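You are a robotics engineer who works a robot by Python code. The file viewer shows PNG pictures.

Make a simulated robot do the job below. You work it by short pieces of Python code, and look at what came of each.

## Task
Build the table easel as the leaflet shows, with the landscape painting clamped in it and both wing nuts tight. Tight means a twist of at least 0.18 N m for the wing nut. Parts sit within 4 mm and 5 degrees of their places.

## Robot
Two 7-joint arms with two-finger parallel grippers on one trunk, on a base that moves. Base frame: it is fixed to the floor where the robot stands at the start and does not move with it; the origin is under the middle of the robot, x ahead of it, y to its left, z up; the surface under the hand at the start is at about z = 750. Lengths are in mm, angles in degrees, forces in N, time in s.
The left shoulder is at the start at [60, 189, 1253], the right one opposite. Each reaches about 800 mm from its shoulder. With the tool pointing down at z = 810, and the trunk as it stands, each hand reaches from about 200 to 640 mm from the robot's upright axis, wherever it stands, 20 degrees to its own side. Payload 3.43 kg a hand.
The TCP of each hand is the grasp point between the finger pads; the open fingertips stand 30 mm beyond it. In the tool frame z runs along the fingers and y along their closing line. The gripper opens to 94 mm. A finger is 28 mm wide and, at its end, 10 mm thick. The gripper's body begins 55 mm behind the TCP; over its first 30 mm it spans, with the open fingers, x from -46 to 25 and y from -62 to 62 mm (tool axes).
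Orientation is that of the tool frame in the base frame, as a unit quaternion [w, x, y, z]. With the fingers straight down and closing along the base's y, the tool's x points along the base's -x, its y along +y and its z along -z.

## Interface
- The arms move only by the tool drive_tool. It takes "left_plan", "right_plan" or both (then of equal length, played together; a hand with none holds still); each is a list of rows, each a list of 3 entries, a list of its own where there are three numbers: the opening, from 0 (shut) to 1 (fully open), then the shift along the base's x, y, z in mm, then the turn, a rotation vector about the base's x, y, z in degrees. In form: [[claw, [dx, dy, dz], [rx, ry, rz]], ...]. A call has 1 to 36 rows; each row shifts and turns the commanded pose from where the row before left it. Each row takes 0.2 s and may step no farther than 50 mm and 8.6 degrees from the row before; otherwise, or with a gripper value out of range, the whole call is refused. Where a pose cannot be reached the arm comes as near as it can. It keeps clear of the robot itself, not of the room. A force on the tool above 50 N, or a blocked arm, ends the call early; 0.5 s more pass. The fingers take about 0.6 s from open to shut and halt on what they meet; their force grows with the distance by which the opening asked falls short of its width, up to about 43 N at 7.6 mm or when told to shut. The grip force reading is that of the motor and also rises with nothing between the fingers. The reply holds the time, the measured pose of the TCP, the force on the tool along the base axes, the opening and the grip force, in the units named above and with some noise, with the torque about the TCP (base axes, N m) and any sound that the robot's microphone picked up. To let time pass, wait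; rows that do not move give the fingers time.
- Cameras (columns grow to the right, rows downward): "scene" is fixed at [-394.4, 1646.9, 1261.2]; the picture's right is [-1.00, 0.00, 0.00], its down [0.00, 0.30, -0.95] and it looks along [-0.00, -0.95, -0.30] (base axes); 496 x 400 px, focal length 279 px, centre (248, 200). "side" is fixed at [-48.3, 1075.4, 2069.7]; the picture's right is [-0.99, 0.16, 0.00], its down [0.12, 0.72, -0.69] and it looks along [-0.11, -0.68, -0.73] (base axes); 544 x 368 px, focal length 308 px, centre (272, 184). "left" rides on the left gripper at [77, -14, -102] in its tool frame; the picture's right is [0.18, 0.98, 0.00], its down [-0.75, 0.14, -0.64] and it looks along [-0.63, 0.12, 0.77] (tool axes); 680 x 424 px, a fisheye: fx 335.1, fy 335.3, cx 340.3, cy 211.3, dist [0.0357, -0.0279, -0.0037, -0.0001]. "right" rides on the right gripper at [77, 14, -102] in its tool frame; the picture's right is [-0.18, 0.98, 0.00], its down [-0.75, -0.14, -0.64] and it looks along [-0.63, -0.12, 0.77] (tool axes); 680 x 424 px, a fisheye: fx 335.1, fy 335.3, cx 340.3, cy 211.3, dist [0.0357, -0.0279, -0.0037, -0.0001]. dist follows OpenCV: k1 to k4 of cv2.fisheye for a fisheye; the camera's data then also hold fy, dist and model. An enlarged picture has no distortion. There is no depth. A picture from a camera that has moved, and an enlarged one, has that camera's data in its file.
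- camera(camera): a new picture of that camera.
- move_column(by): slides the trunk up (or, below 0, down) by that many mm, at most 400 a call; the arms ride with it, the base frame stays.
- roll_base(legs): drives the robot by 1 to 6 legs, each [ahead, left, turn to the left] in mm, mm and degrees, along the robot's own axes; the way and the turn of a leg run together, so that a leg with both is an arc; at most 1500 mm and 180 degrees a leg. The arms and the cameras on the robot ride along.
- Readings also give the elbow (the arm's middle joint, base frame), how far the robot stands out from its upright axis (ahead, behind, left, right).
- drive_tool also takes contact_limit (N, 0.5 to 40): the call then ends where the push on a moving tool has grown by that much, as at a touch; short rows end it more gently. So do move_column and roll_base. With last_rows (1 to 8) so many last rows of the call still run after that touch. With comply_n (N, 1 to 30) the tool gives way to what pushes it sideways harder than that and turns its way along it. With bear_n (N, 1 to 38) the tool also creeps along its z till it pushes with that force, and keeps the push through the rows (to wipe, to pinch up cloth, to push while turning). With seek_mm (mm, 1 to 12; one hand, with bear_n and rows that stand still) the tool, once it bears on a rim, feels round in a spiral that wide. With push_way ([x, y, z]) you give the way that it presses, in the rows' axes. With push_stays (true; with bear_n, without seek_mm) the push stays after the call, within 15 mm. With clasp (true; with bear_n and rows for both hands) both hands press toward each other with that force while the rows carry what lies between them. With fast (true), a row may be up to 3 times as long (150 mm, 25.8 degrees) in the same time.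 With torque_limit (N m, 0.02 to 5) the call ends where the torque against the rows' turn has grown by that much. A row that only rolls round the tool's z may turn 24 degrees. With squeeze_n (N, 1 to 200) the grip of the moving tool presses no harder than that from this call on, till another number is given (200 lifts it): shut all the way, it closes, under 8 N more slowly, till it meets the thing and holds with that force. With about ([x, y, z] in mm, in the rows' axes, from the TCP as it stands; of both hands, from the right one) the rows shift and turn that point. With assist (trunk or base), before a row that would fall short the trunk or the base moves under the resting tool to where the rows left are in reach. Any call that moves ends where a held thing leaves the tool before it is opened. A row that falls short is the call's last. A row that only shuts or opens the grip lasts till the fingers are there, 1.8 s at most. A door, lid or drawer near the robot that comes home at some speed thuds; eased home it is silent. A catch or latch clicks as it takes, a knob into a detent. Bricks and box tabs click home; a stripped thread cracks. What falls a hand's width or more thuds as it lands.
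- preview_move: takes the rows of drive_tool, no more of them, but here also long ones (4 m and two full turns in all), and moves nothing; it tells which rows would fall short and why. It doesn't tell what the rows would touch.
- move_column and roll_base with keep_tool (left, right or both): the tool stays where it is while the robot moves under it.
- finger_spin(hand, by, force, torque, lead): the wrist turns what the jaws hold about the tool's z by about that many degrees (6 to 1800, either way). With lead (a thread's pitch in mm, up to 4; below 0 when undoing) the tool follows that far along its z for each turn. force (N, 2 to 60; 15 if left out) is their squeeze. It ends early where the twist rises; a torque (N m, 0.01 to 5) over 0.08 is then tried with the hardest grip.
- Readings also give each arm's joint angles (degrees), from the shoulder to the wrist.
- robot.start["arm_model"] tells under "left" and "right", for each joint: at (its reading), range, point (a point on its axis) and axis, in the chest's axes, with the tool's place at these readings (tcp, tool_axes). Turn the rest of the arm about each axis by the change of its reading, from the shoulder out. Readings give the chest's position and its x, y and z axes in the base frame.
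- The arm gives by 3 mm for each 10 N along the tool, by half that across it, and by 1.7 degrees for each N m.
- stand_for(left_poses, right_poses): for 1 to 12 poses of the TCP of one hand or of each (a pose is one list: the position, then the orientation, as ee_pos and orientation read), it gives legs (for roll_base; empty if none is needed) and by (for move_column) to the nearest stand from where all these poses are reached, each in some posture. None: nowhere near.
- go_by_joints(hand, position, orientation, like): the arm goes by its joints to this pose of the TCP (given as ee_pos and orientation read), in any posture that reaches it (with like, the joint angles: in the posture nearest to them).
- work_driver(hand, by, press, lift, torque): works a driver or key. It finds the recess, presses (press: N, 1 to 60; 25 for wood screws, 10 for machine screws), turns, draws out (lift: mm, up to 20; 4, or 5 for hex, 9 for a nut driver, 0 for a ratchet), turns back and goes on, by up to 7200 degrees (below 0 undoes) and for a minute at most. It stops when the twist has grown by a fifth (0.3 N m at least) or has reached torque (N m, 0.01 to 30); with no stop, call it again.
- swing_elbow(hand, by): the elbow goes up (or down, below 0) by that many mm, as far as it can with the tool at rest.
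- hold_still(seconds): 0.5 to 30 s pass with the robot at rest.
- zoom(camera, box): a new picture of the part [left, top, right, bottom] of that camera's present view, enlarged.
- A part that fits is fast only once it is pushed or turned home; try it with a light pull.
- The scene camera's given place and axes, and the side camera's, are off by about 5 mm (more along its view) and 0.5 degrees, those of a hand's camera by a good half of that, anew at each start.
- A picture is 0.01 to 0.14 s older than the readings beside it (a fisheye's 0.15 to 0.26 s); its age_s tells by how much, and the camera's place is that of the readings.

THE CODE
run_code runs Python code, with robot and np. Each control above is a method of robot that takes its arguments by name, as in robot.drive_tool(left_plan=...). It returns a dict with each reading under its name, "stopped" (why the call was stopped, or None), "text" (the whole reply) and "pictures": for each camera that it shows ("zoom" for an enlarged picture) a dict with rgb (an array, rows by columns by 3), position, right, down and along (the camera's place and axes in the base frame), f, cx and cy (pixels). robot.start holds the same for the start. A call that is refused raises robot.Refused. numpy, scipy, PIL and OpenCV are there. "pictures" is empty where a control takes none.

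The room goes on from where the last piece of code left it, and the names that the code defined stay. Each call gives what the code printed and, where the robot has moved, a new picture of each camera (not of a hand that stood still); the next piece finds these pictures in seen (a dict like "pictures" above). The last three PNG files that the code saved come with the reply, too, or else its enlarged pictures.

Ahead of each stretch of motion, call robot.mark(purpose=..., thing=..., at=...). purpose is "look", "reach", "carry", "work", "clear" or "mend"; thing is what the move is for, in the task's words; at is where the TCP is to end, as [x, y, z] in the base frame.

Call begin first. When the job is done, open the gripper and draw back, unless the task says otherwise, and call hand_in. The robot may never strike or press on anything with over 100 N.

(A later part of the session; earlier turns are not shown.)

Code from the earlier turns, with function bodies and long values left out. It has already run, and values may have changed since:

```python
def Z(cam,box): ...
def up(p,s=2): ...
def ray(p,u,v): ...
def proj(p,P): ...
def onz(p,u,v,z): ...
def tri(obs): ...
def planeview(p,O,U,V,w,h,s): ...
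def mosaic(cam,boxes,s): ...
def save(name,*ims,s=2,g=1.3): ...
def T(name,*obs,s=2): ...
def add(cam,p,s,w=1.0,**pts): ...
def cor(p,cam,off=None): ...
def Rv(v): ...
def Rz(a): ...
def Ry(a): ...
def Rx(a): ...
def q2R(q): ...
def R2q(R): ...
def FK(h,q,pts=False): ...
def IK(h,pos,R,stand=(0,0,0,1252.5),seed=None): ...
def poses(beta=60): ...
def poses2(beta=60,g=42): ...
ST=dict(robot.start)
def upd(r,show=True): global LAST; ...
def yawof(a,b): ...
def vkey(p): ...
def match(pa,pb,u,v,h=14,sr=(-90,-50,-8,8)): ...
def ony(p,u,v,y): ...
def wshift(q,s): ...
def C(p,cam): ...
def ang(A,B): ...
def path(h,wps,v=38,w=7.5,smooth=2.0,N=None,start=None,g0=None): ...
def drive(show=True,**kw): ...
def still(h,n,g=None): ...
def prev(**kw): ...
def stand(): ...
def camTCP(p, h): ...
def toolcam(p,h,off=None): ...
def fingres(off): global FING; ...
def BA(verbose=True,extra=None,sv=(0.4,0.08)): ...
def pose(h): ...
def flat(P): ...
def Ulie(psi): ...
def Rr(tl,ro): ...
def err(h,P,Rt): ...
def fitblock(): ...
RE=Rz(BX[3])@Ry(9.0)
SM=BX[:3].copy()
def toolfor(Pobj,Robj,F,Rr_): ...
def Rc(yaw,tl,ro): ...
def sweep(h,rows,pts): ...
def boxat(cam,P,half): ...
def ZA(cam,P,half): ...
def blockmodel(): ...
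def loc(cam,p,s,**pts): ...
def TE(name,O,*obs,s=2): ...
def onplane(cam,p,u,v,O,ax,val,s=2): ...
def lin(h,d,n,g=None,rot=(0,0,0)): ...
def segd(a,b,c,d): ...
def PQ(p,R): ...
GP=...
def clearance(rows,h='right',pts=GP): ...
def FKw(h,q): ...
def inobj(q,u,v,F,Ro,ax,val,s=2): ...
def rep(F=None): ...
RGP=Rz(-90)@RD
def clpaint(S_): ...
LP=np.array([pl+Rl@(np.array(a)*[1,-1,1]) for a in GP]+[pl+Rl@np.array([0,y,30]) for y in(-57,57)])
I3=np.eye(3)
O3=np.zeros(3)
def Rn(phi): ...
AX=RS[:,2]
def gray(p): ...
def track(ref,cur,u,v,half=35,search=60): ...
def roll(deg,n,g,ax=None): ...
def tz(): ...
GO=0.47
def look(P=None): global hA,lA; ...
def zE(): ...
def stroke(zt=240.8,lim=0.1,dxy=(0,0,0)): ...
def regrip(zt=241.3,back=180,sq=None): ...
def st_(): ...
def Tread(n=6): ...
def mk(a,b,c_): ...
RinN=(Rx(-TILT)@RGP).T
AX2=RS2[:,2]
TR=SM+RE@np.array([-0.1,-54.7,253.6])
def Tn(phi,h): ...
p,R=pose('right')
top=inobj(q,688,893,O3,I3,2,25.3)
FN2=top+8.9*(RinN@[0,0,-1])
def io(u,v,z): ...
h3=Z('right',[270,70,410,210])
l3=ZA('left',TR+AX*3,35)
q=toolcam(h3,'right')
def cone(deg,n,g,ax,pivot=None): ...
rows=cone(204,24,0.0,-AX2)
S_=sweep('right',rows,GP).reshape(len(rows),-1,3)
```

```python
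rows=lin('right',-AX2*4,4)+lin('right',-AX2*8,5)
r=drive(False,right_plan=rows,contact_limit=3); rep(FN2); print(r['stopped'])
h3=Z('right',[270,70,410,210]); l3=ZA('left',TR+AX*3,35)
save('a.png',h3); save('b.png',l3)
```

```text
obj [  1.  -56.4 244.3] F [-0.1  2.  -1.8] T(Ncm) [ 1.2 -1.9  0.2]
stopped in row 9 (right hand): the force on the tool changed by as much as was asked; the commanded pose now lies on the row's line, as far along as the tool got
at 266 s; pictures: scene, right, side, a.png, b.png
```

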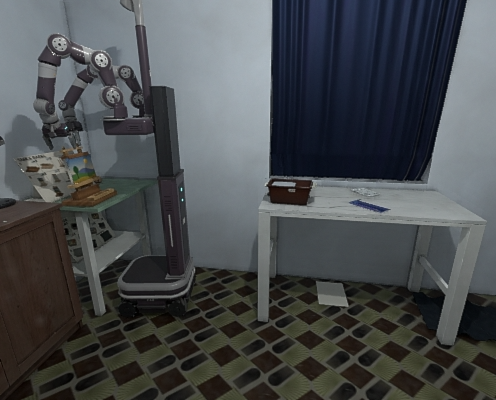

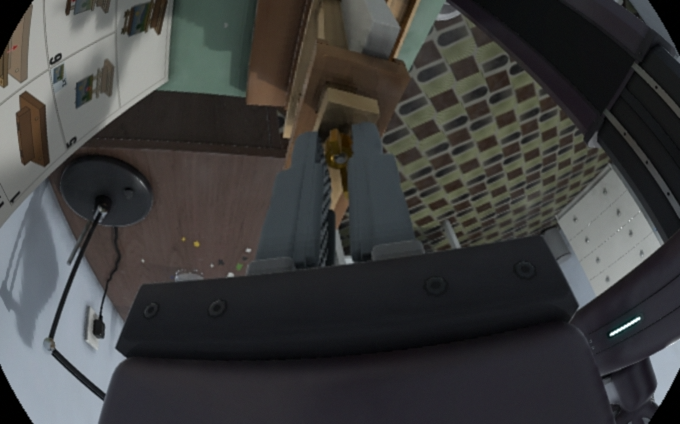

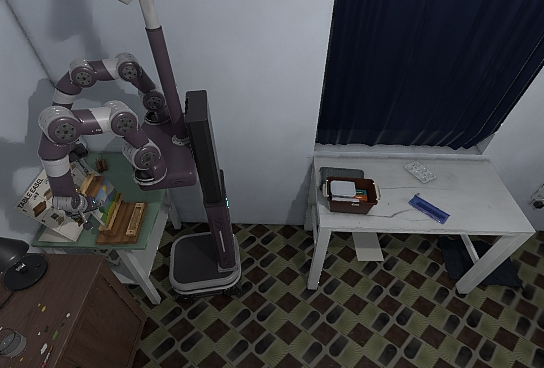

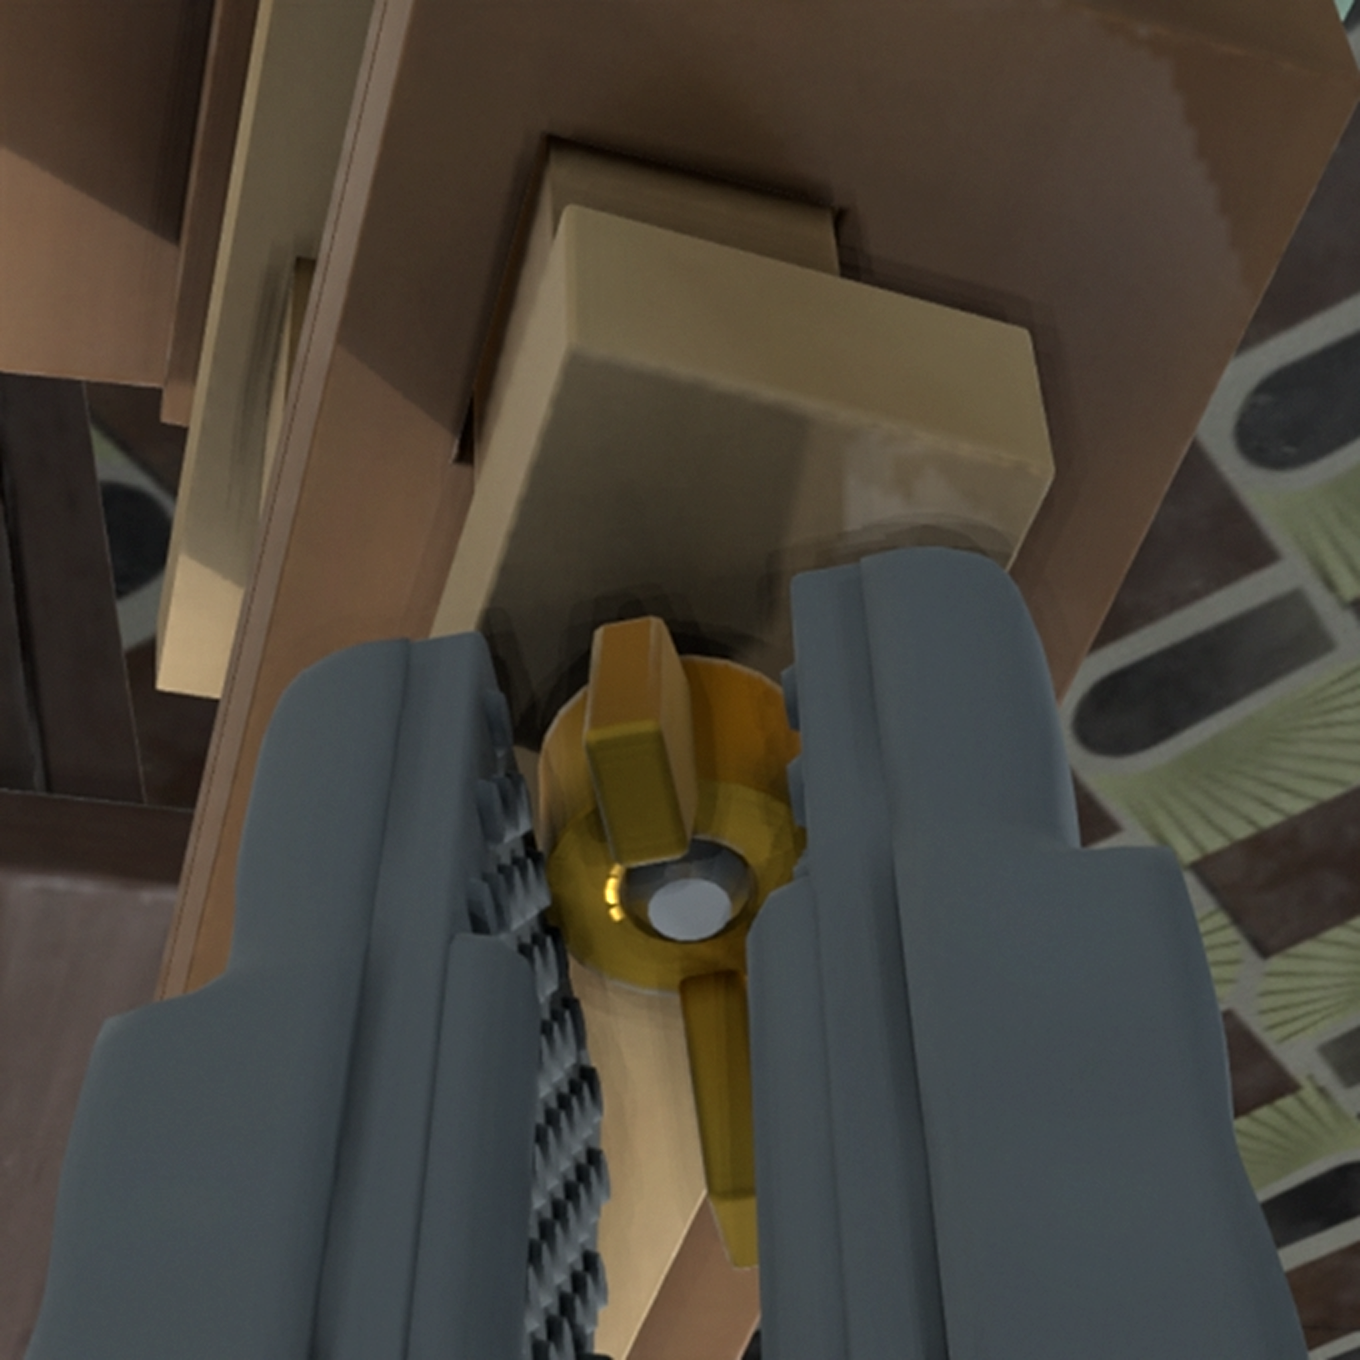

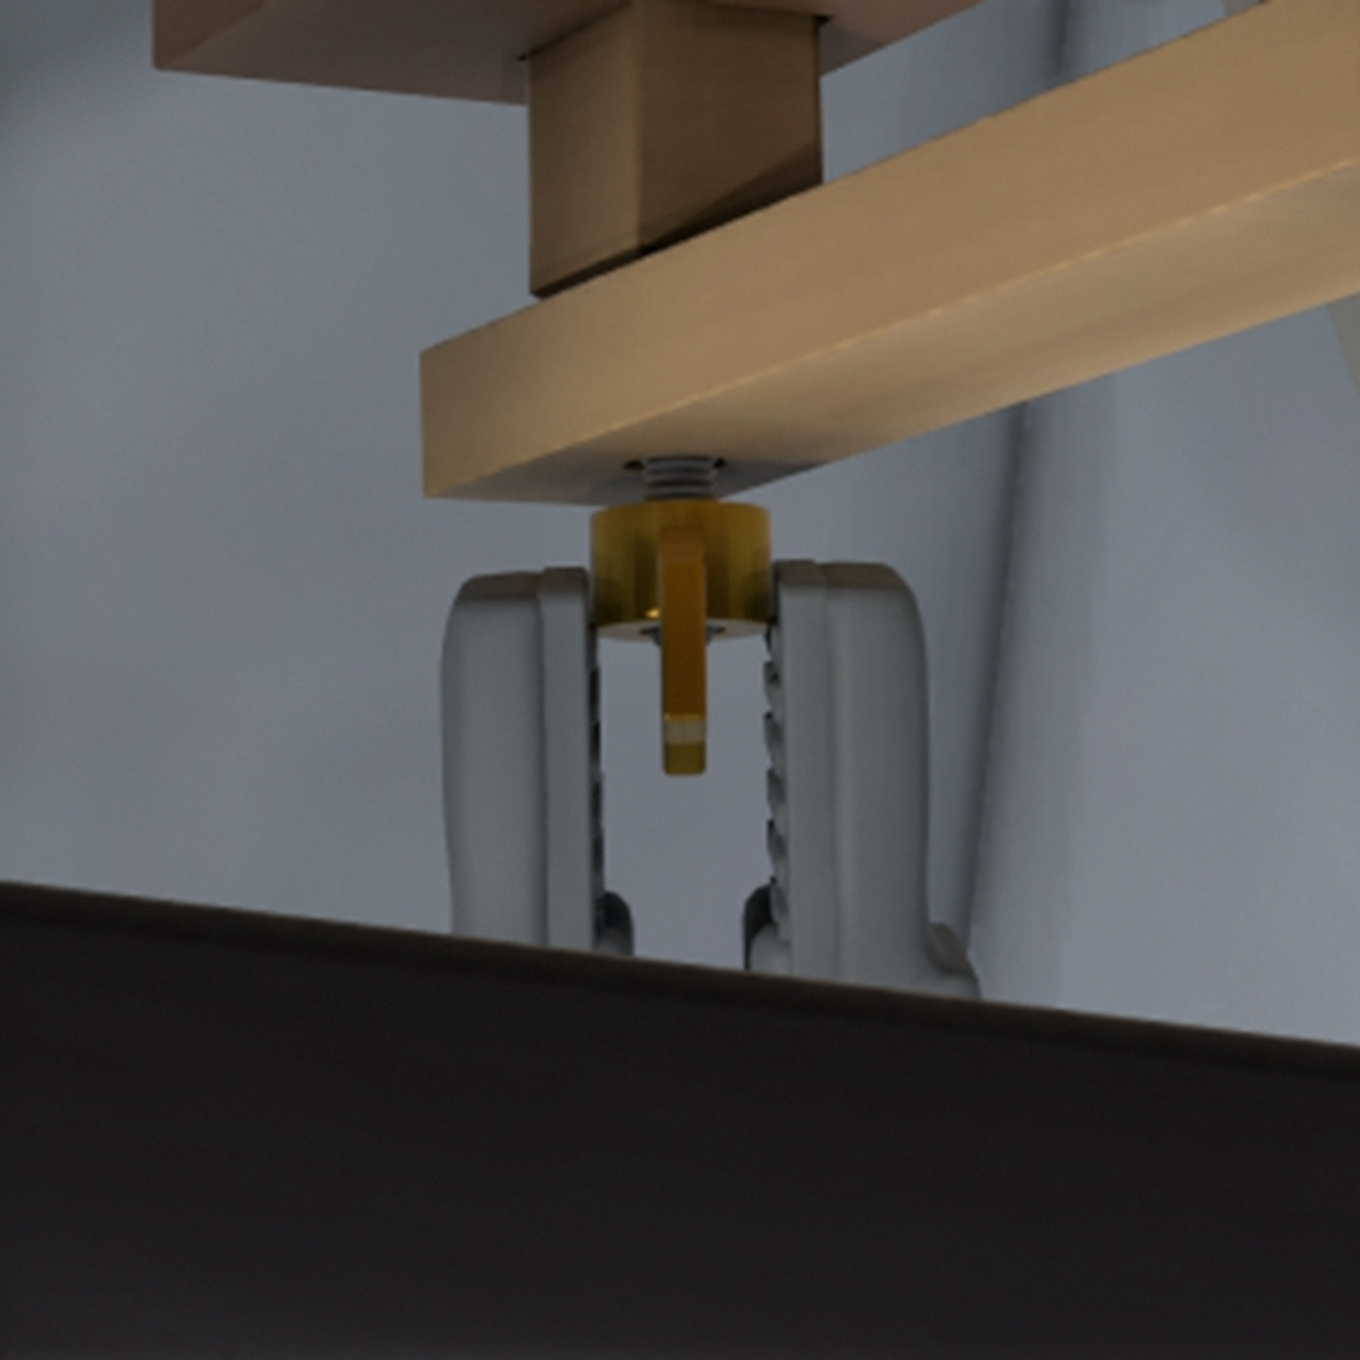

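```python
p,R=pose('right'); nb=p+R@FN2
RS3=Rz(-6.36)@Ry(9.5); AX=RS3[:,2]; ZT=-AX
Rt=RS3@Rz(205)@RGP; Pt=nb+AX*30.3
rows=[[0.23,[0,0,0],[0,0,0]]]+path('right',[(Pt,Rt,0.23,8)],w=5,smooth=1.0,g0=0.23)
print(len(rows),robot.preview_move(right_plan=rows)['text'])
robot.mark(purpose='work',thing='wing nut',at=[float(a) for a in Pt])
r=drive(False,right_plan=rows); st_(); err('right',Pt,Rt)
look(TR)
```

```text
5 every row is in reach
t 268.1 open 22.1 grip 0.0 J7 -90.3 z 242.7 F [-0.2  0.2 -0.1] Tz -0.01 None
err [-0.3 -0.  -0.5] [-0.41, -0.13, -0.02]
at 268 s; pictures: scene, right, side, a.png, b.png
```

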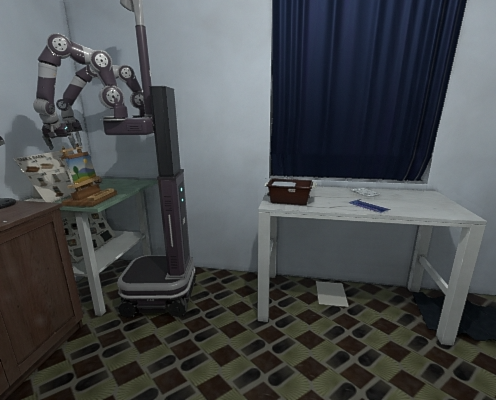

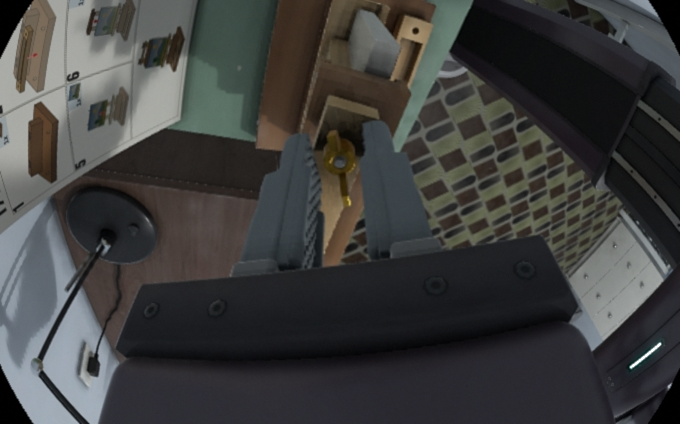

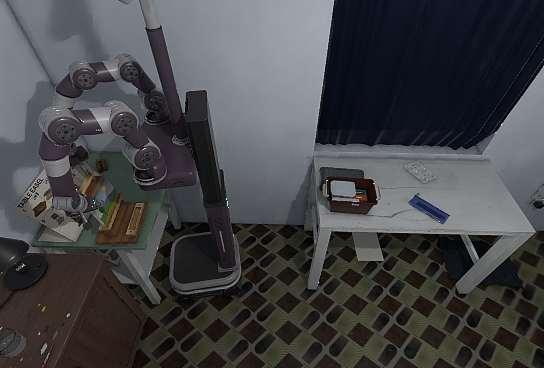

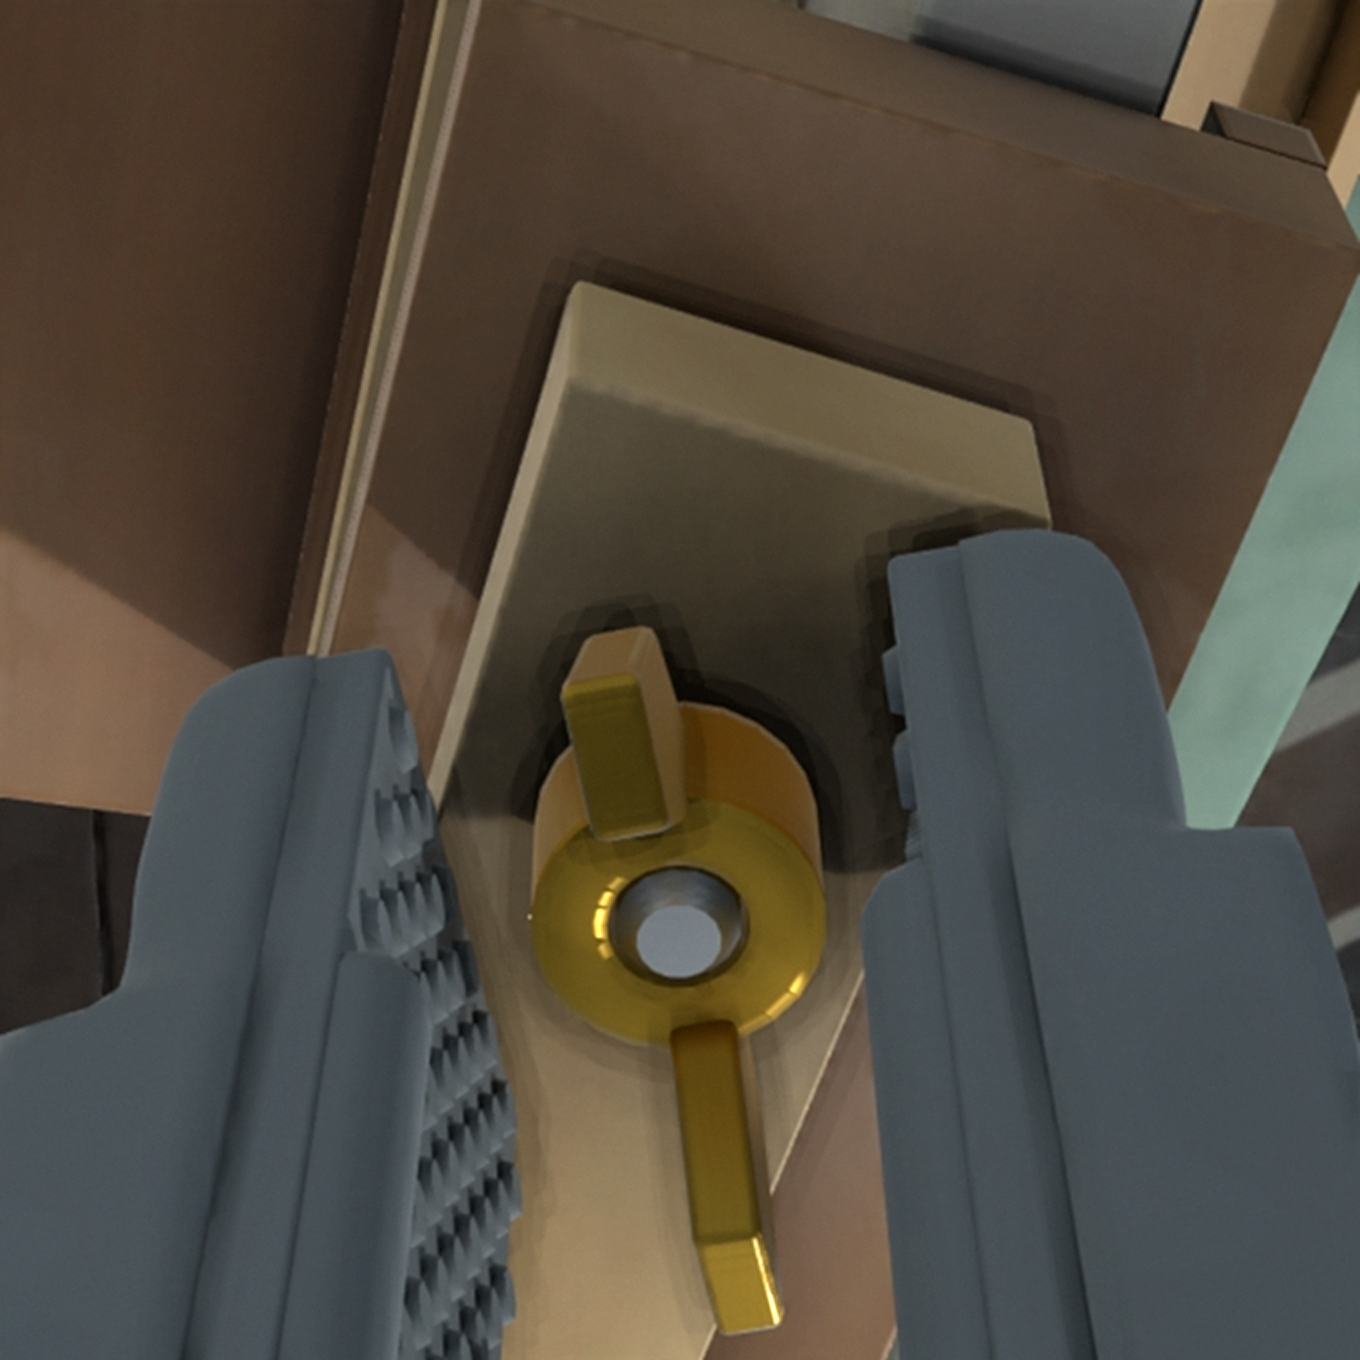

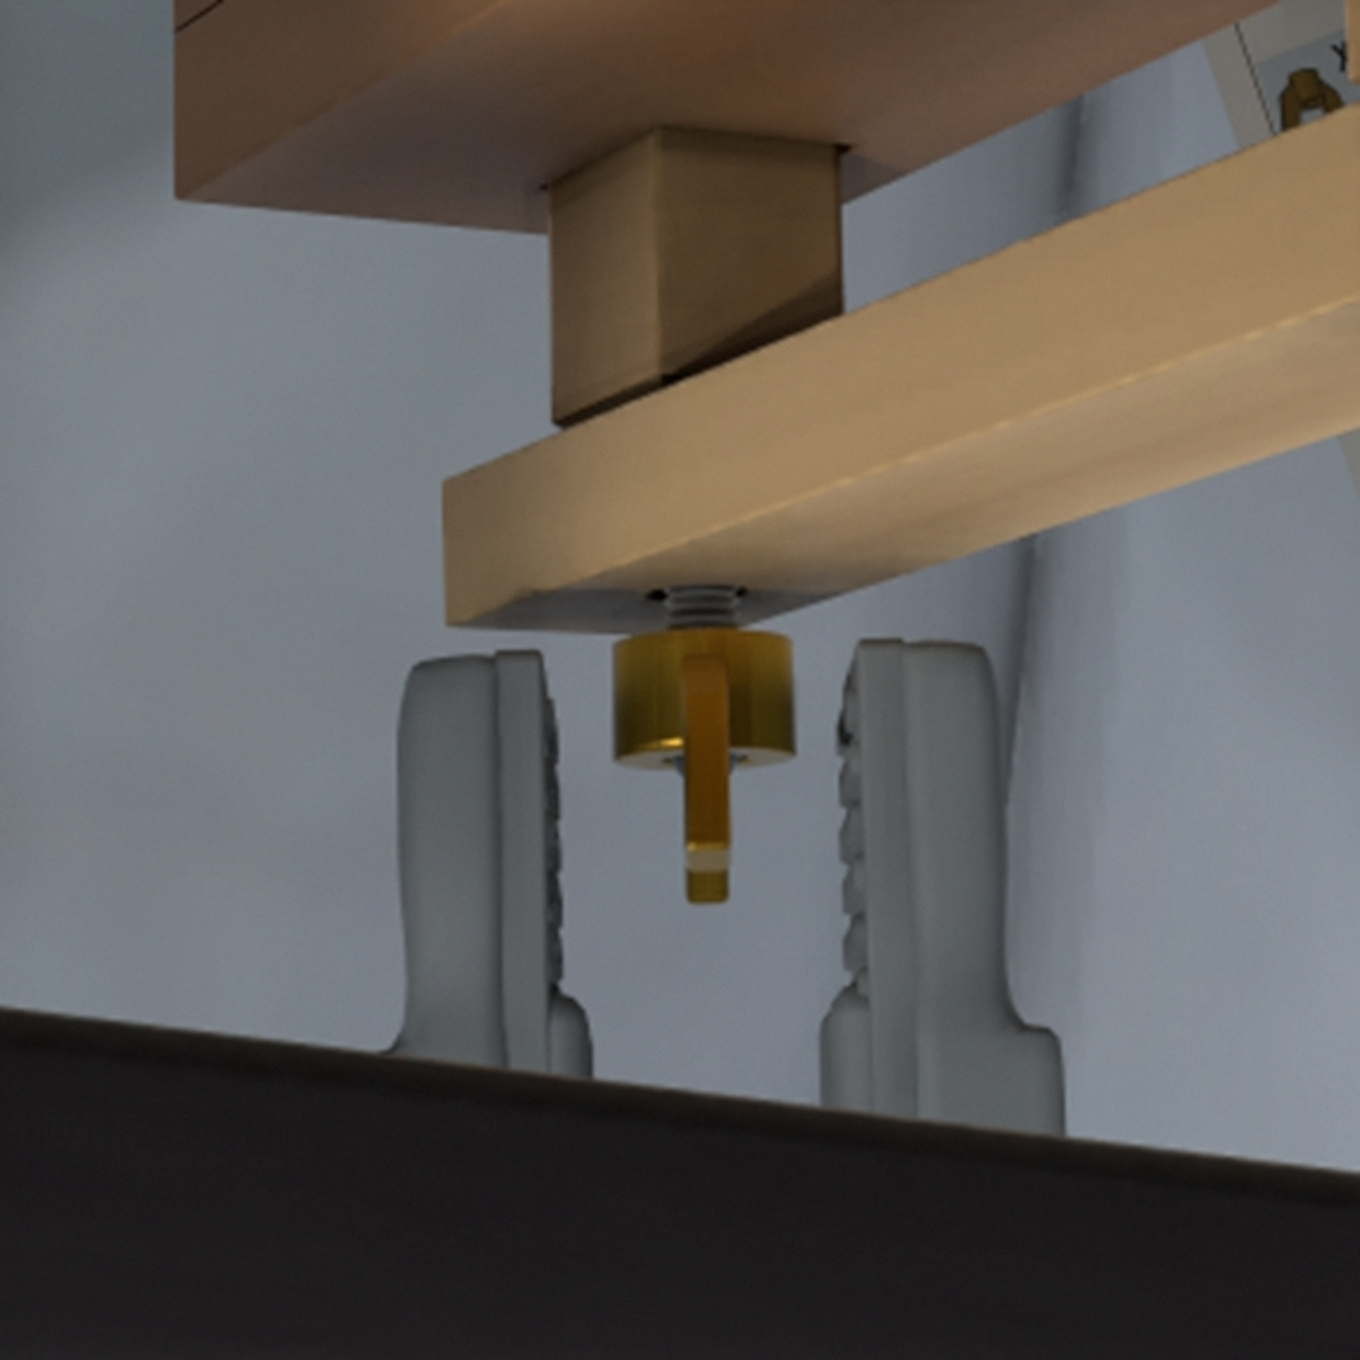

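```python
GS=0.12
r=drive(False,right_plan=[[0.2,[float(a) for a in ZT*1.3],[0,0,0]],[GS,[0,0,0],[0,0,0]]],squeeze_n=200); st_()
r=drive(False,right_plan=lin('right',RE@np.array([3.0,0.8,0]),2,GS)+roll(190,9,GS,ZT),torque_limit=0.12); st_()
def stroke2(lim=0.1,n=8,zt=None):
    pre=[[GO,[0,0,0],[0,0,0]]]+roll(-180,8,GO,ZT)
    if zt is not None: pre+=[[0.3,[float(a) for a in AX*float(np.clip(zt-zE(),-1.5,1.5))],[0,0,0]]]
    r=drive(False,right_plan=pre+[[GS,[0,0,0],[0,0,0]]]); assert not r['stopped'],r['stopped']; t1=ST['time'],ST['right_opening']
    r=drive(False,right_plan=roll(180,n,GS,ZT),torque_limit=lim); print(t1,end=' '); st_(); return r
look(TR)
```

```text
t 269.0 open 13.6 grip 10.0 J7 -90.0 z 240.4 F [-0.1  0.8  0.6] Tz 0.01 None
t 271.7 open 13.0 grip 8.5 J7 100.3 z 240.4 F [-0.6  2.3  0.1] Tz -0.031 None
at 272 s; pictures: scene, right, side, a.png, b.png
```

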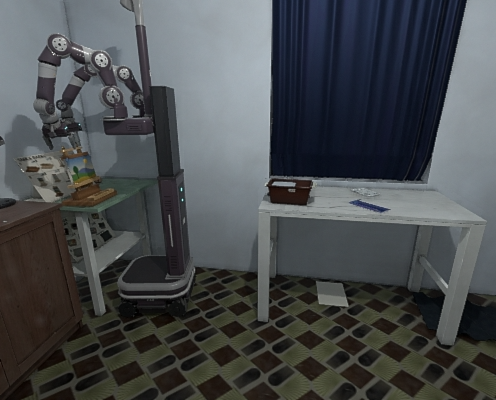

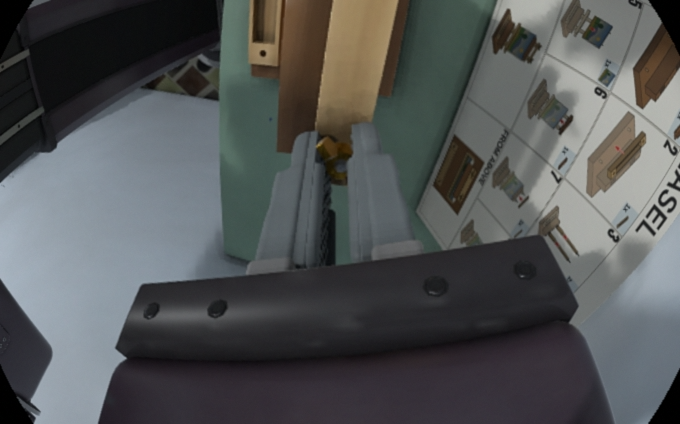

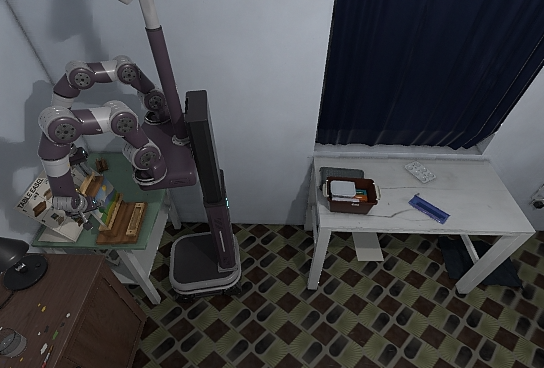

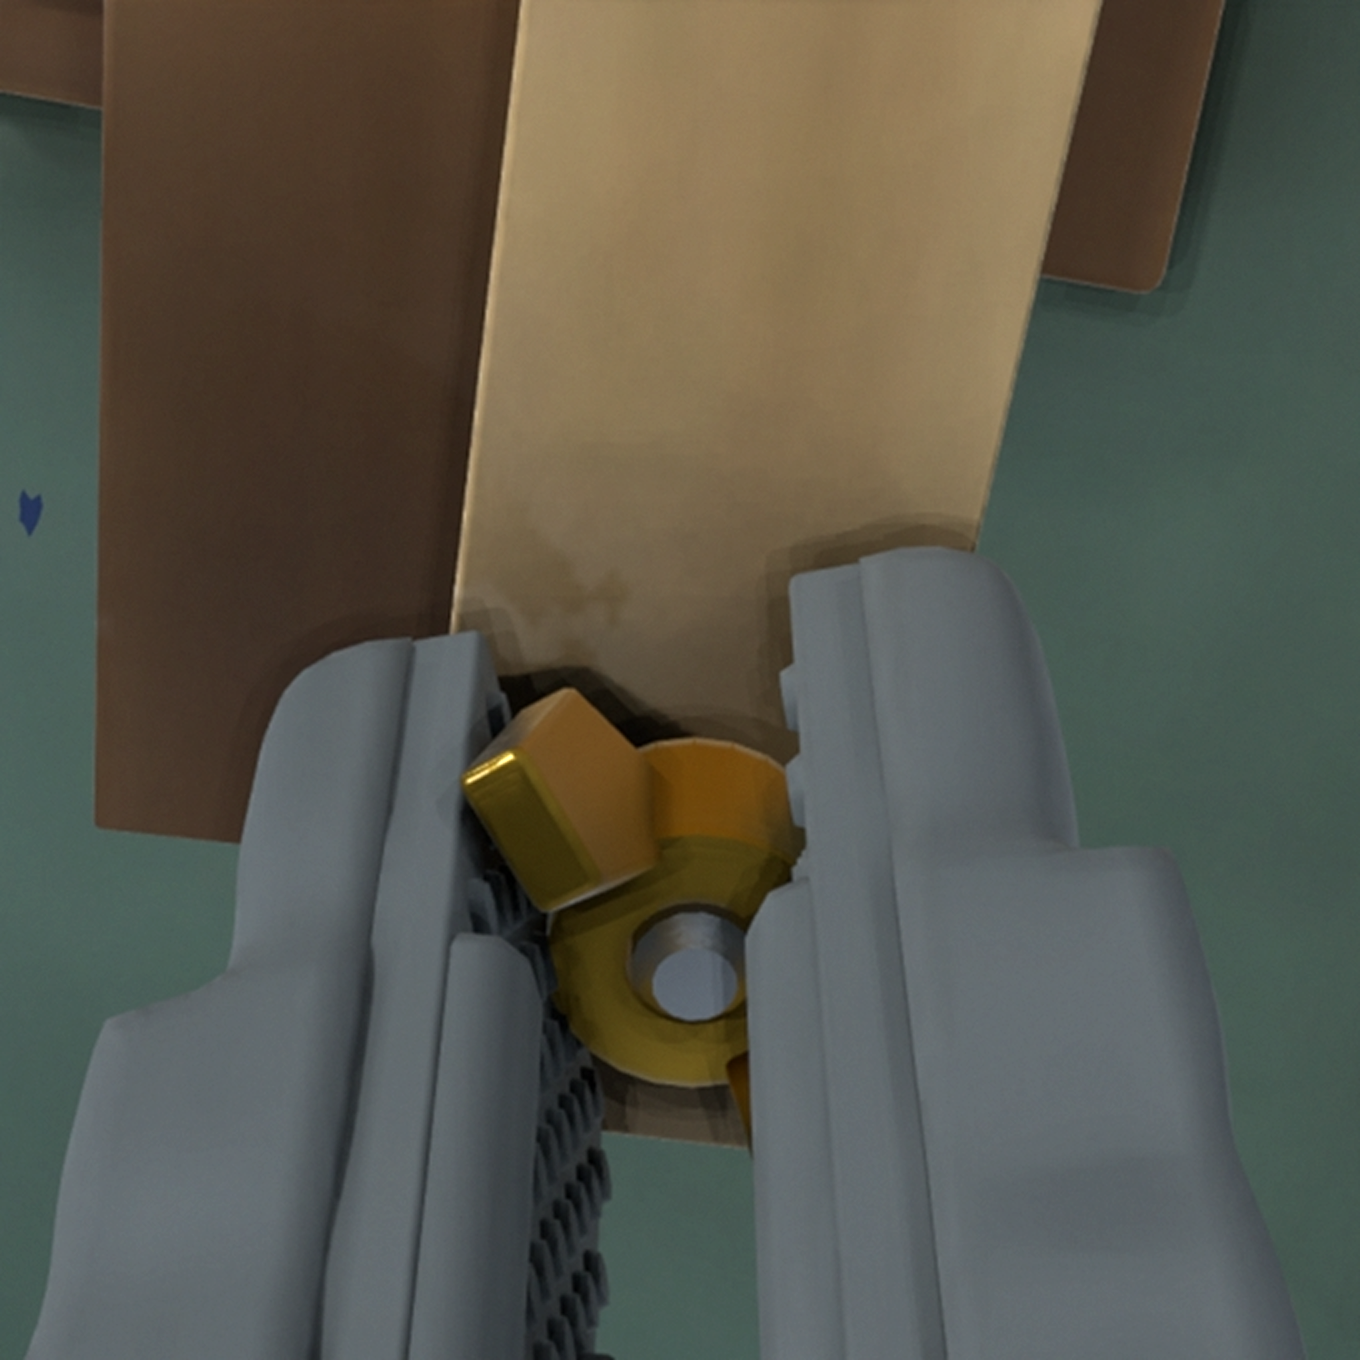

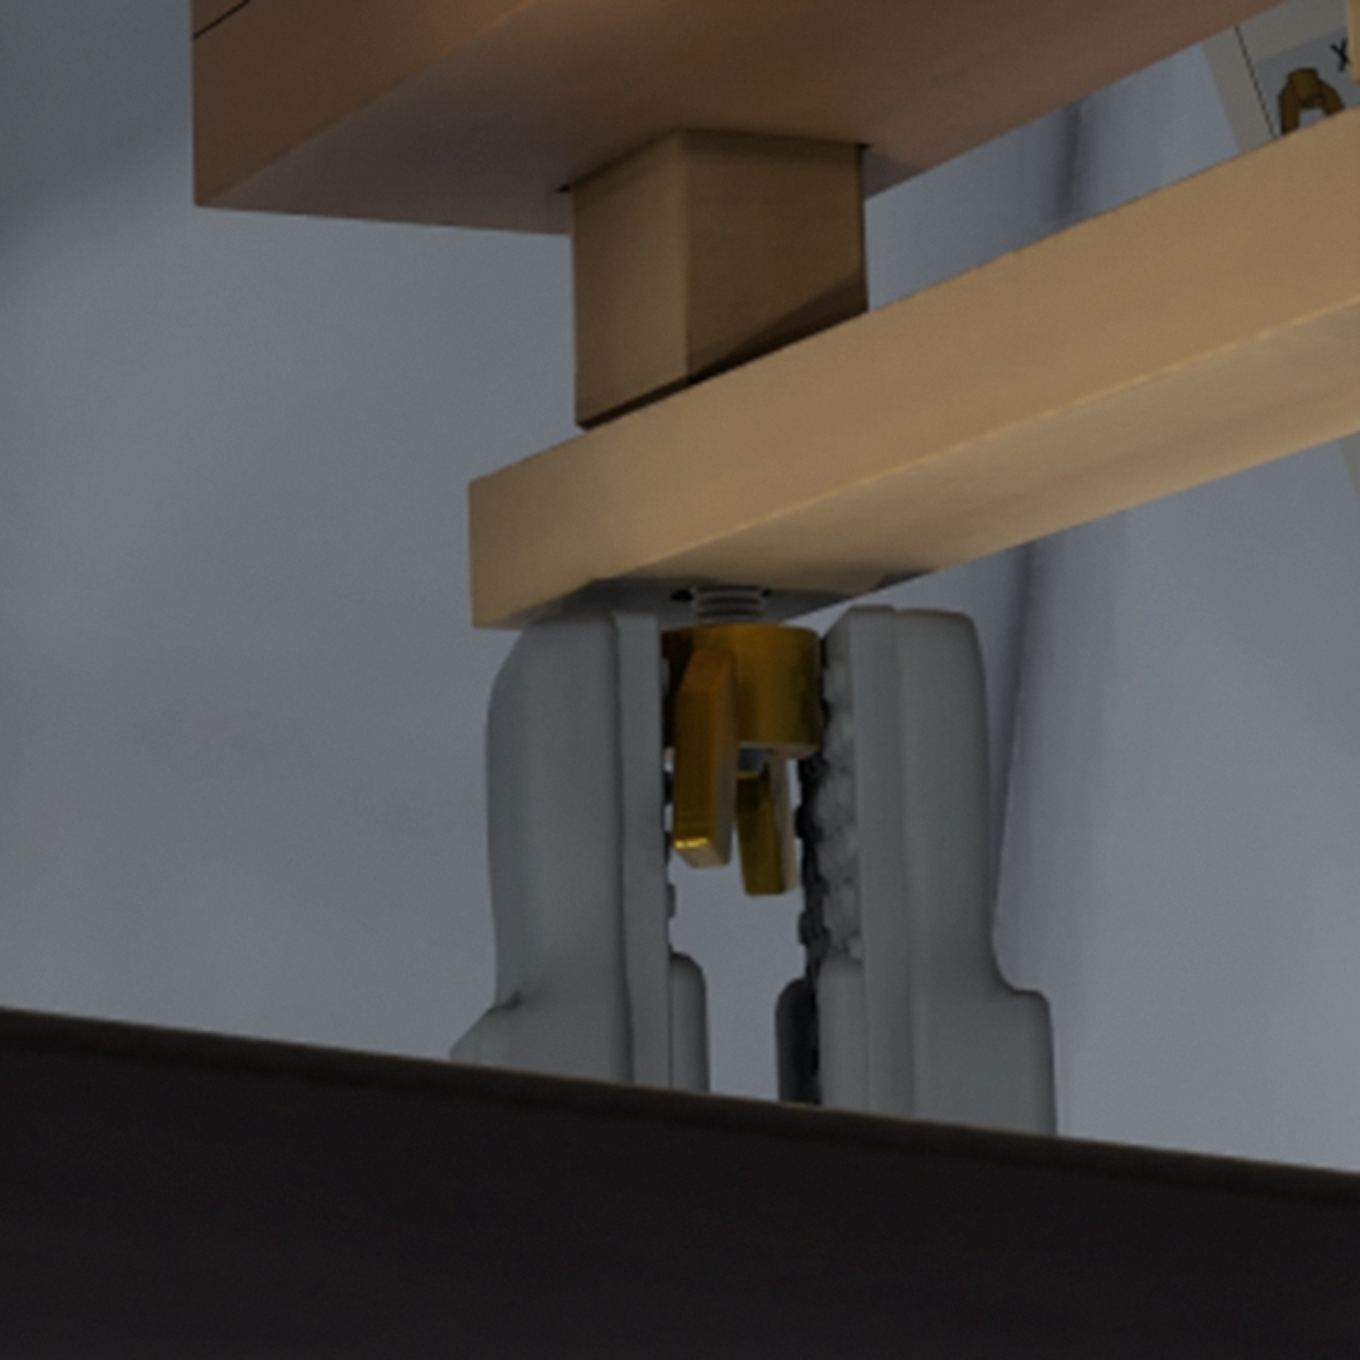

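```python
def stroke2(lim=0.1,n=8,d=None):
    pre=[[GO,[0,0,0] if d is None else [float(a) for a in d],[0,0,0]]]+([] if d is None else [[GO,[0,0,0],[0,0,0]]])+roll(-180,8,GO,ZT)
    r=drive(False,right_plan=pre+[[GS,[0,0,0],[0,0,0]]]); assert not r['stopped'],r['stopped']; t1=ST['time'],ST['right_opening']
    r=drive(False,right_plan=roll(180,n,GS,ZT),torque_limit=lim); print(t1,end=' '); st_(); return r
for k in range(6):
    r=stroke2(d=RE@np.array([0,0.8,0.4]) if k==0 else None)
    if r['stopped']: break
look(TR)
```

```text
(274.8, 13.0) t 276.8 open 13.0 grip 8.2 J7 100.1 z 242.7 F [-0.   0.6 -0.9] Tz -0.051 None
(280.0, 13.0) t 282.6 open 13.0 grip 8.2 J7 100.4 z 242.0 F [-0.2  1.3 -1.7] Tz -0.029 None
(286.2, 13.0) t 288.3 open 13.0 grip 8.6 J7 100.2 z 242.6 F [-1.1  1.1  1.5] Tz -0.049 None
(291.2, 13.0) t 293.3 open 12.9 grip 8.5 J7 100.4 z 242.3 F [ 0.6 -0.6  0.2] Tz -0.074 None
(296.2, 12.9) t 298.3 open 12.9 grip 9.1 J7 100.3 z 240.5 F [-1.2 -0.2  0.7] Tz -0.066 None
(301.3, 12.9) t 303.3 open 12.9 grip 8.7 J7 100.1 z 240.6 F [-0.1  0.7 -0.7] Tz -0.028 None
at 303 s; pictures: scene, side, a.png, b.png
```

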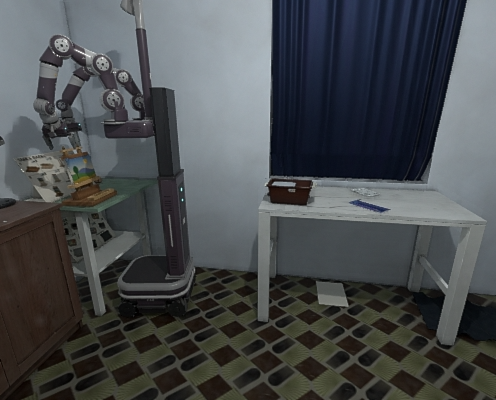

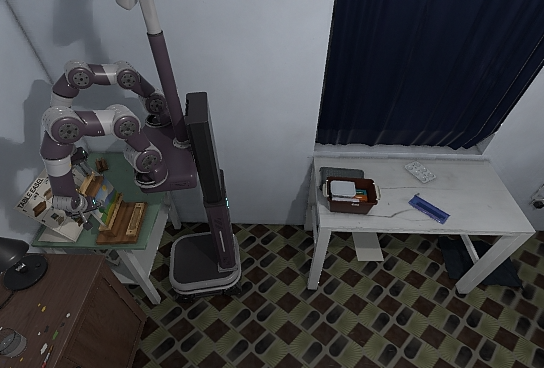

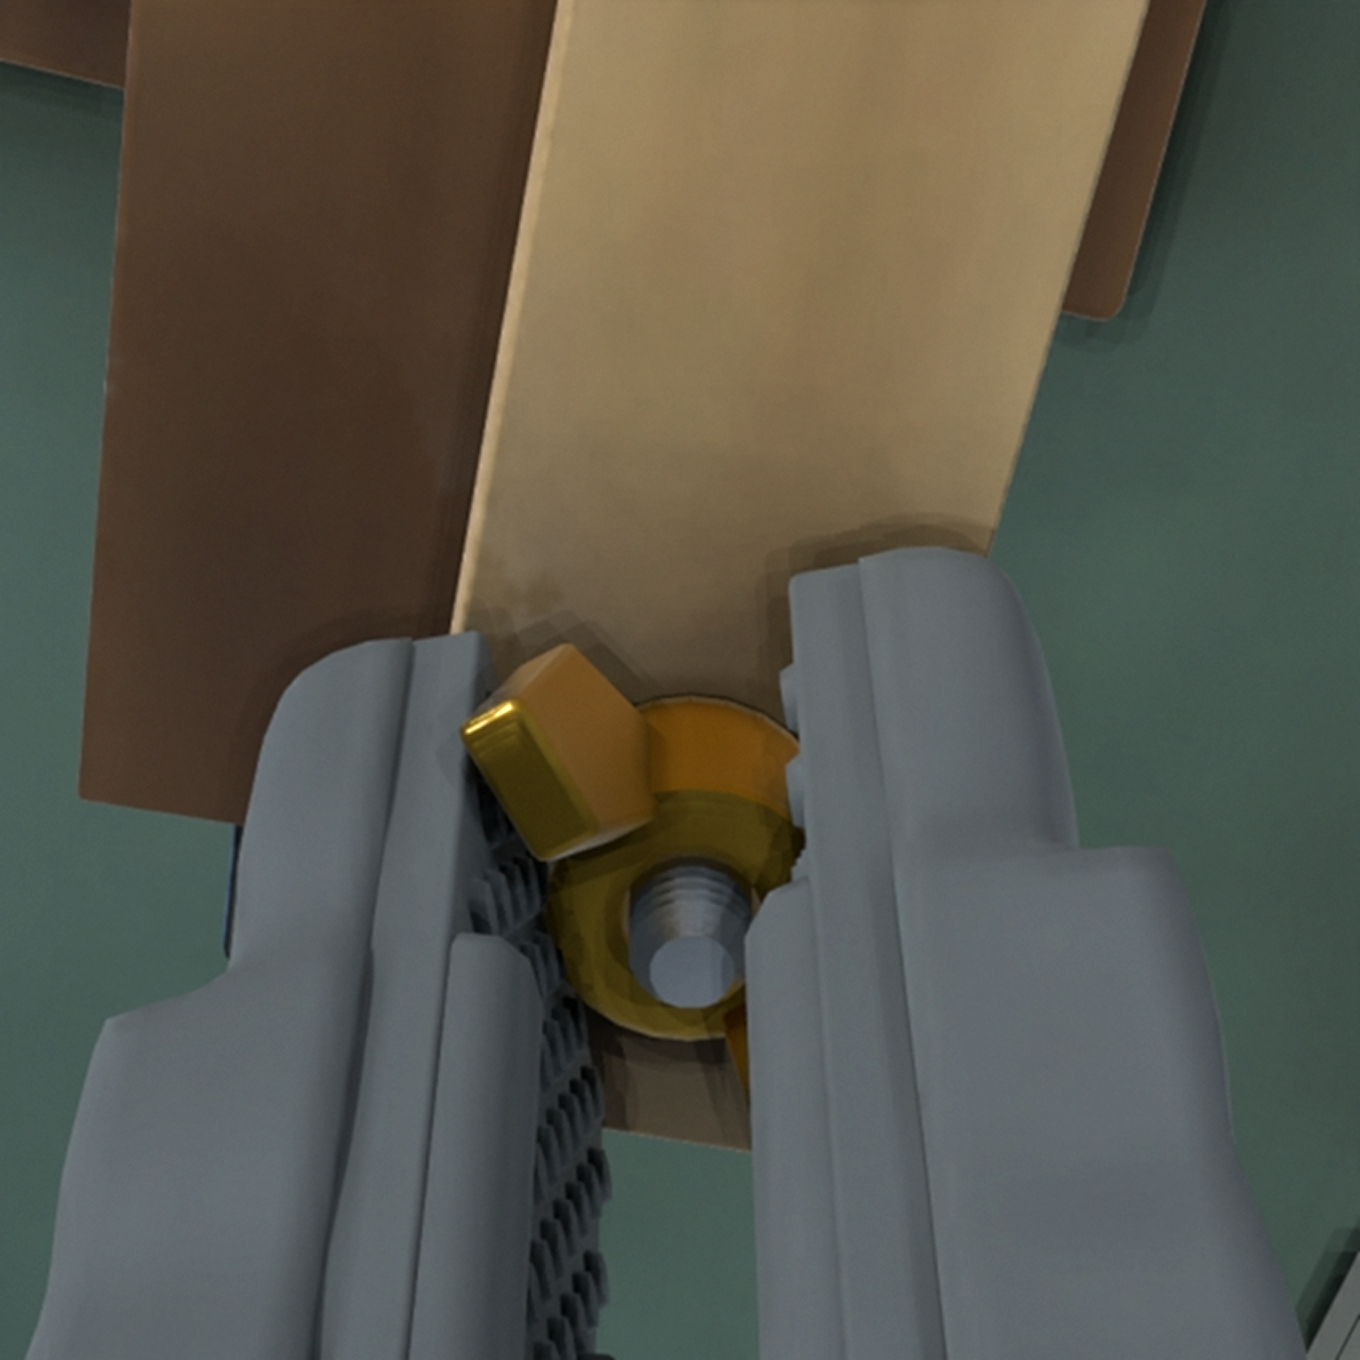

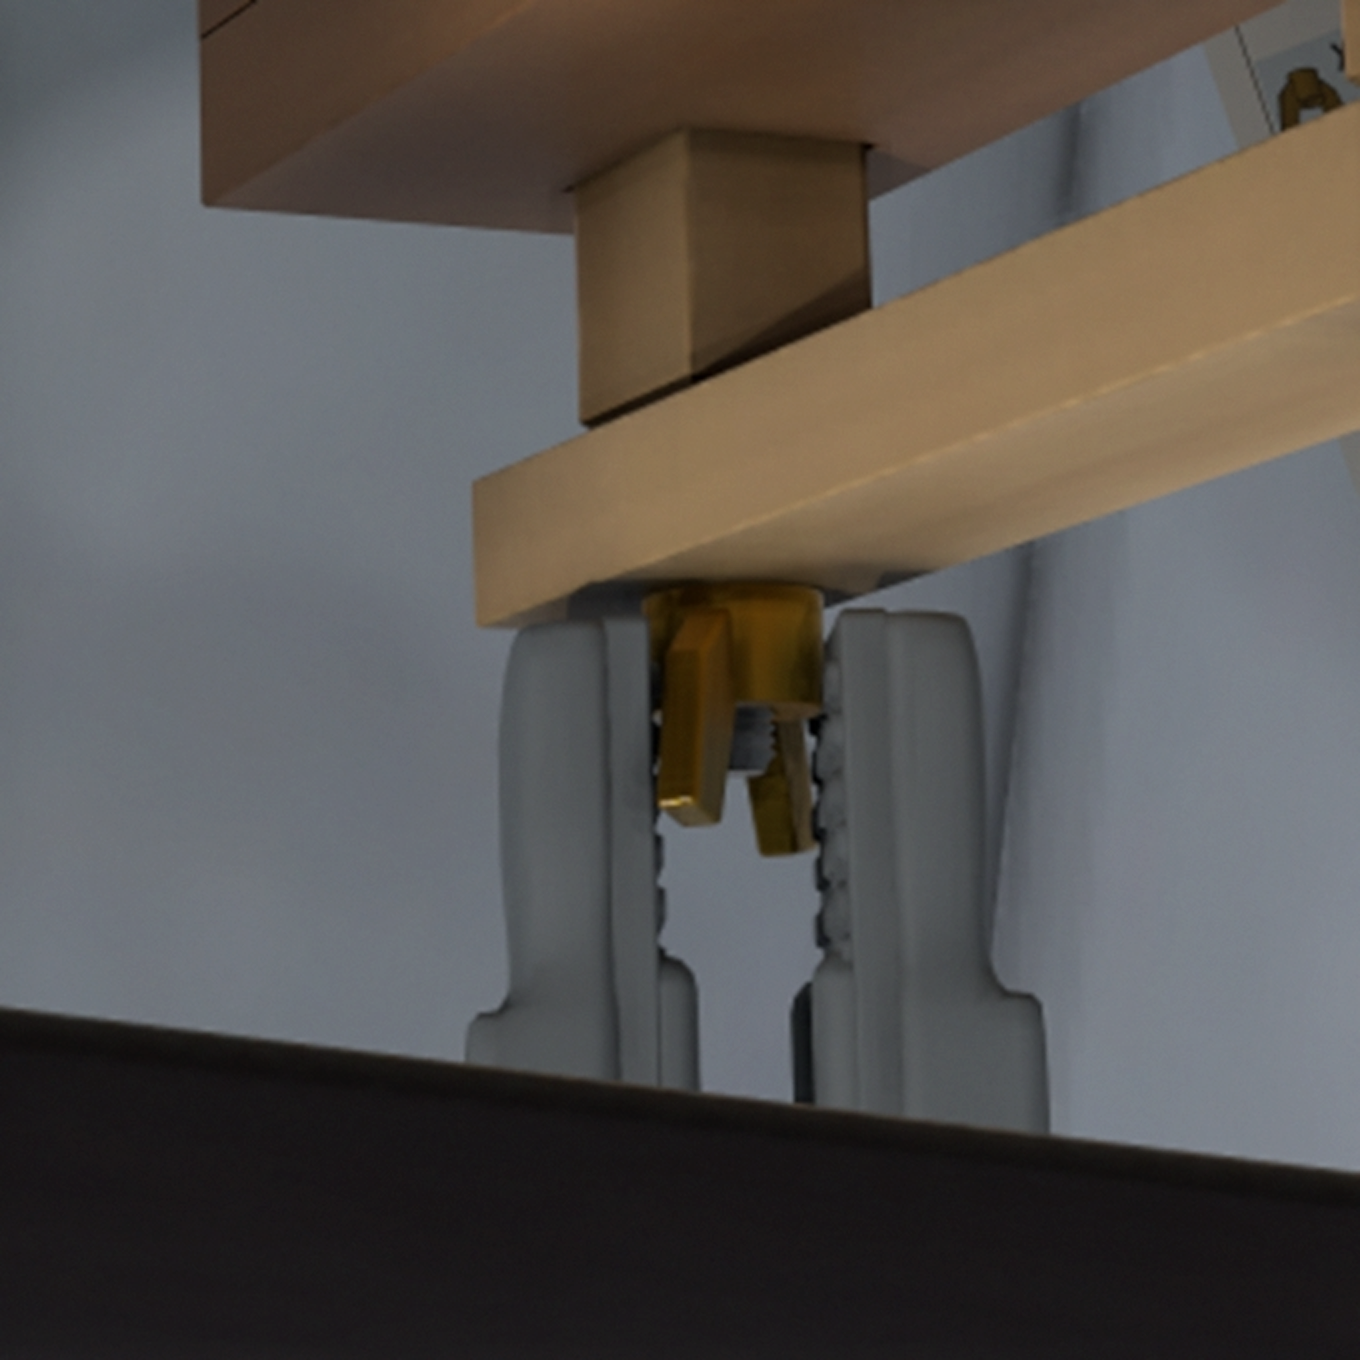

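```python
r=stroke2(n=13)
look(TR)
```

```text
(306.3, 12.9) t 309.4 open 12.9 grip 8.7 J7 100.0 z 240.6 F [-0.4 -0.2  0.6] Tz -0.082 None
at 309 s; pictures: scene, side, a.png, b.png
```

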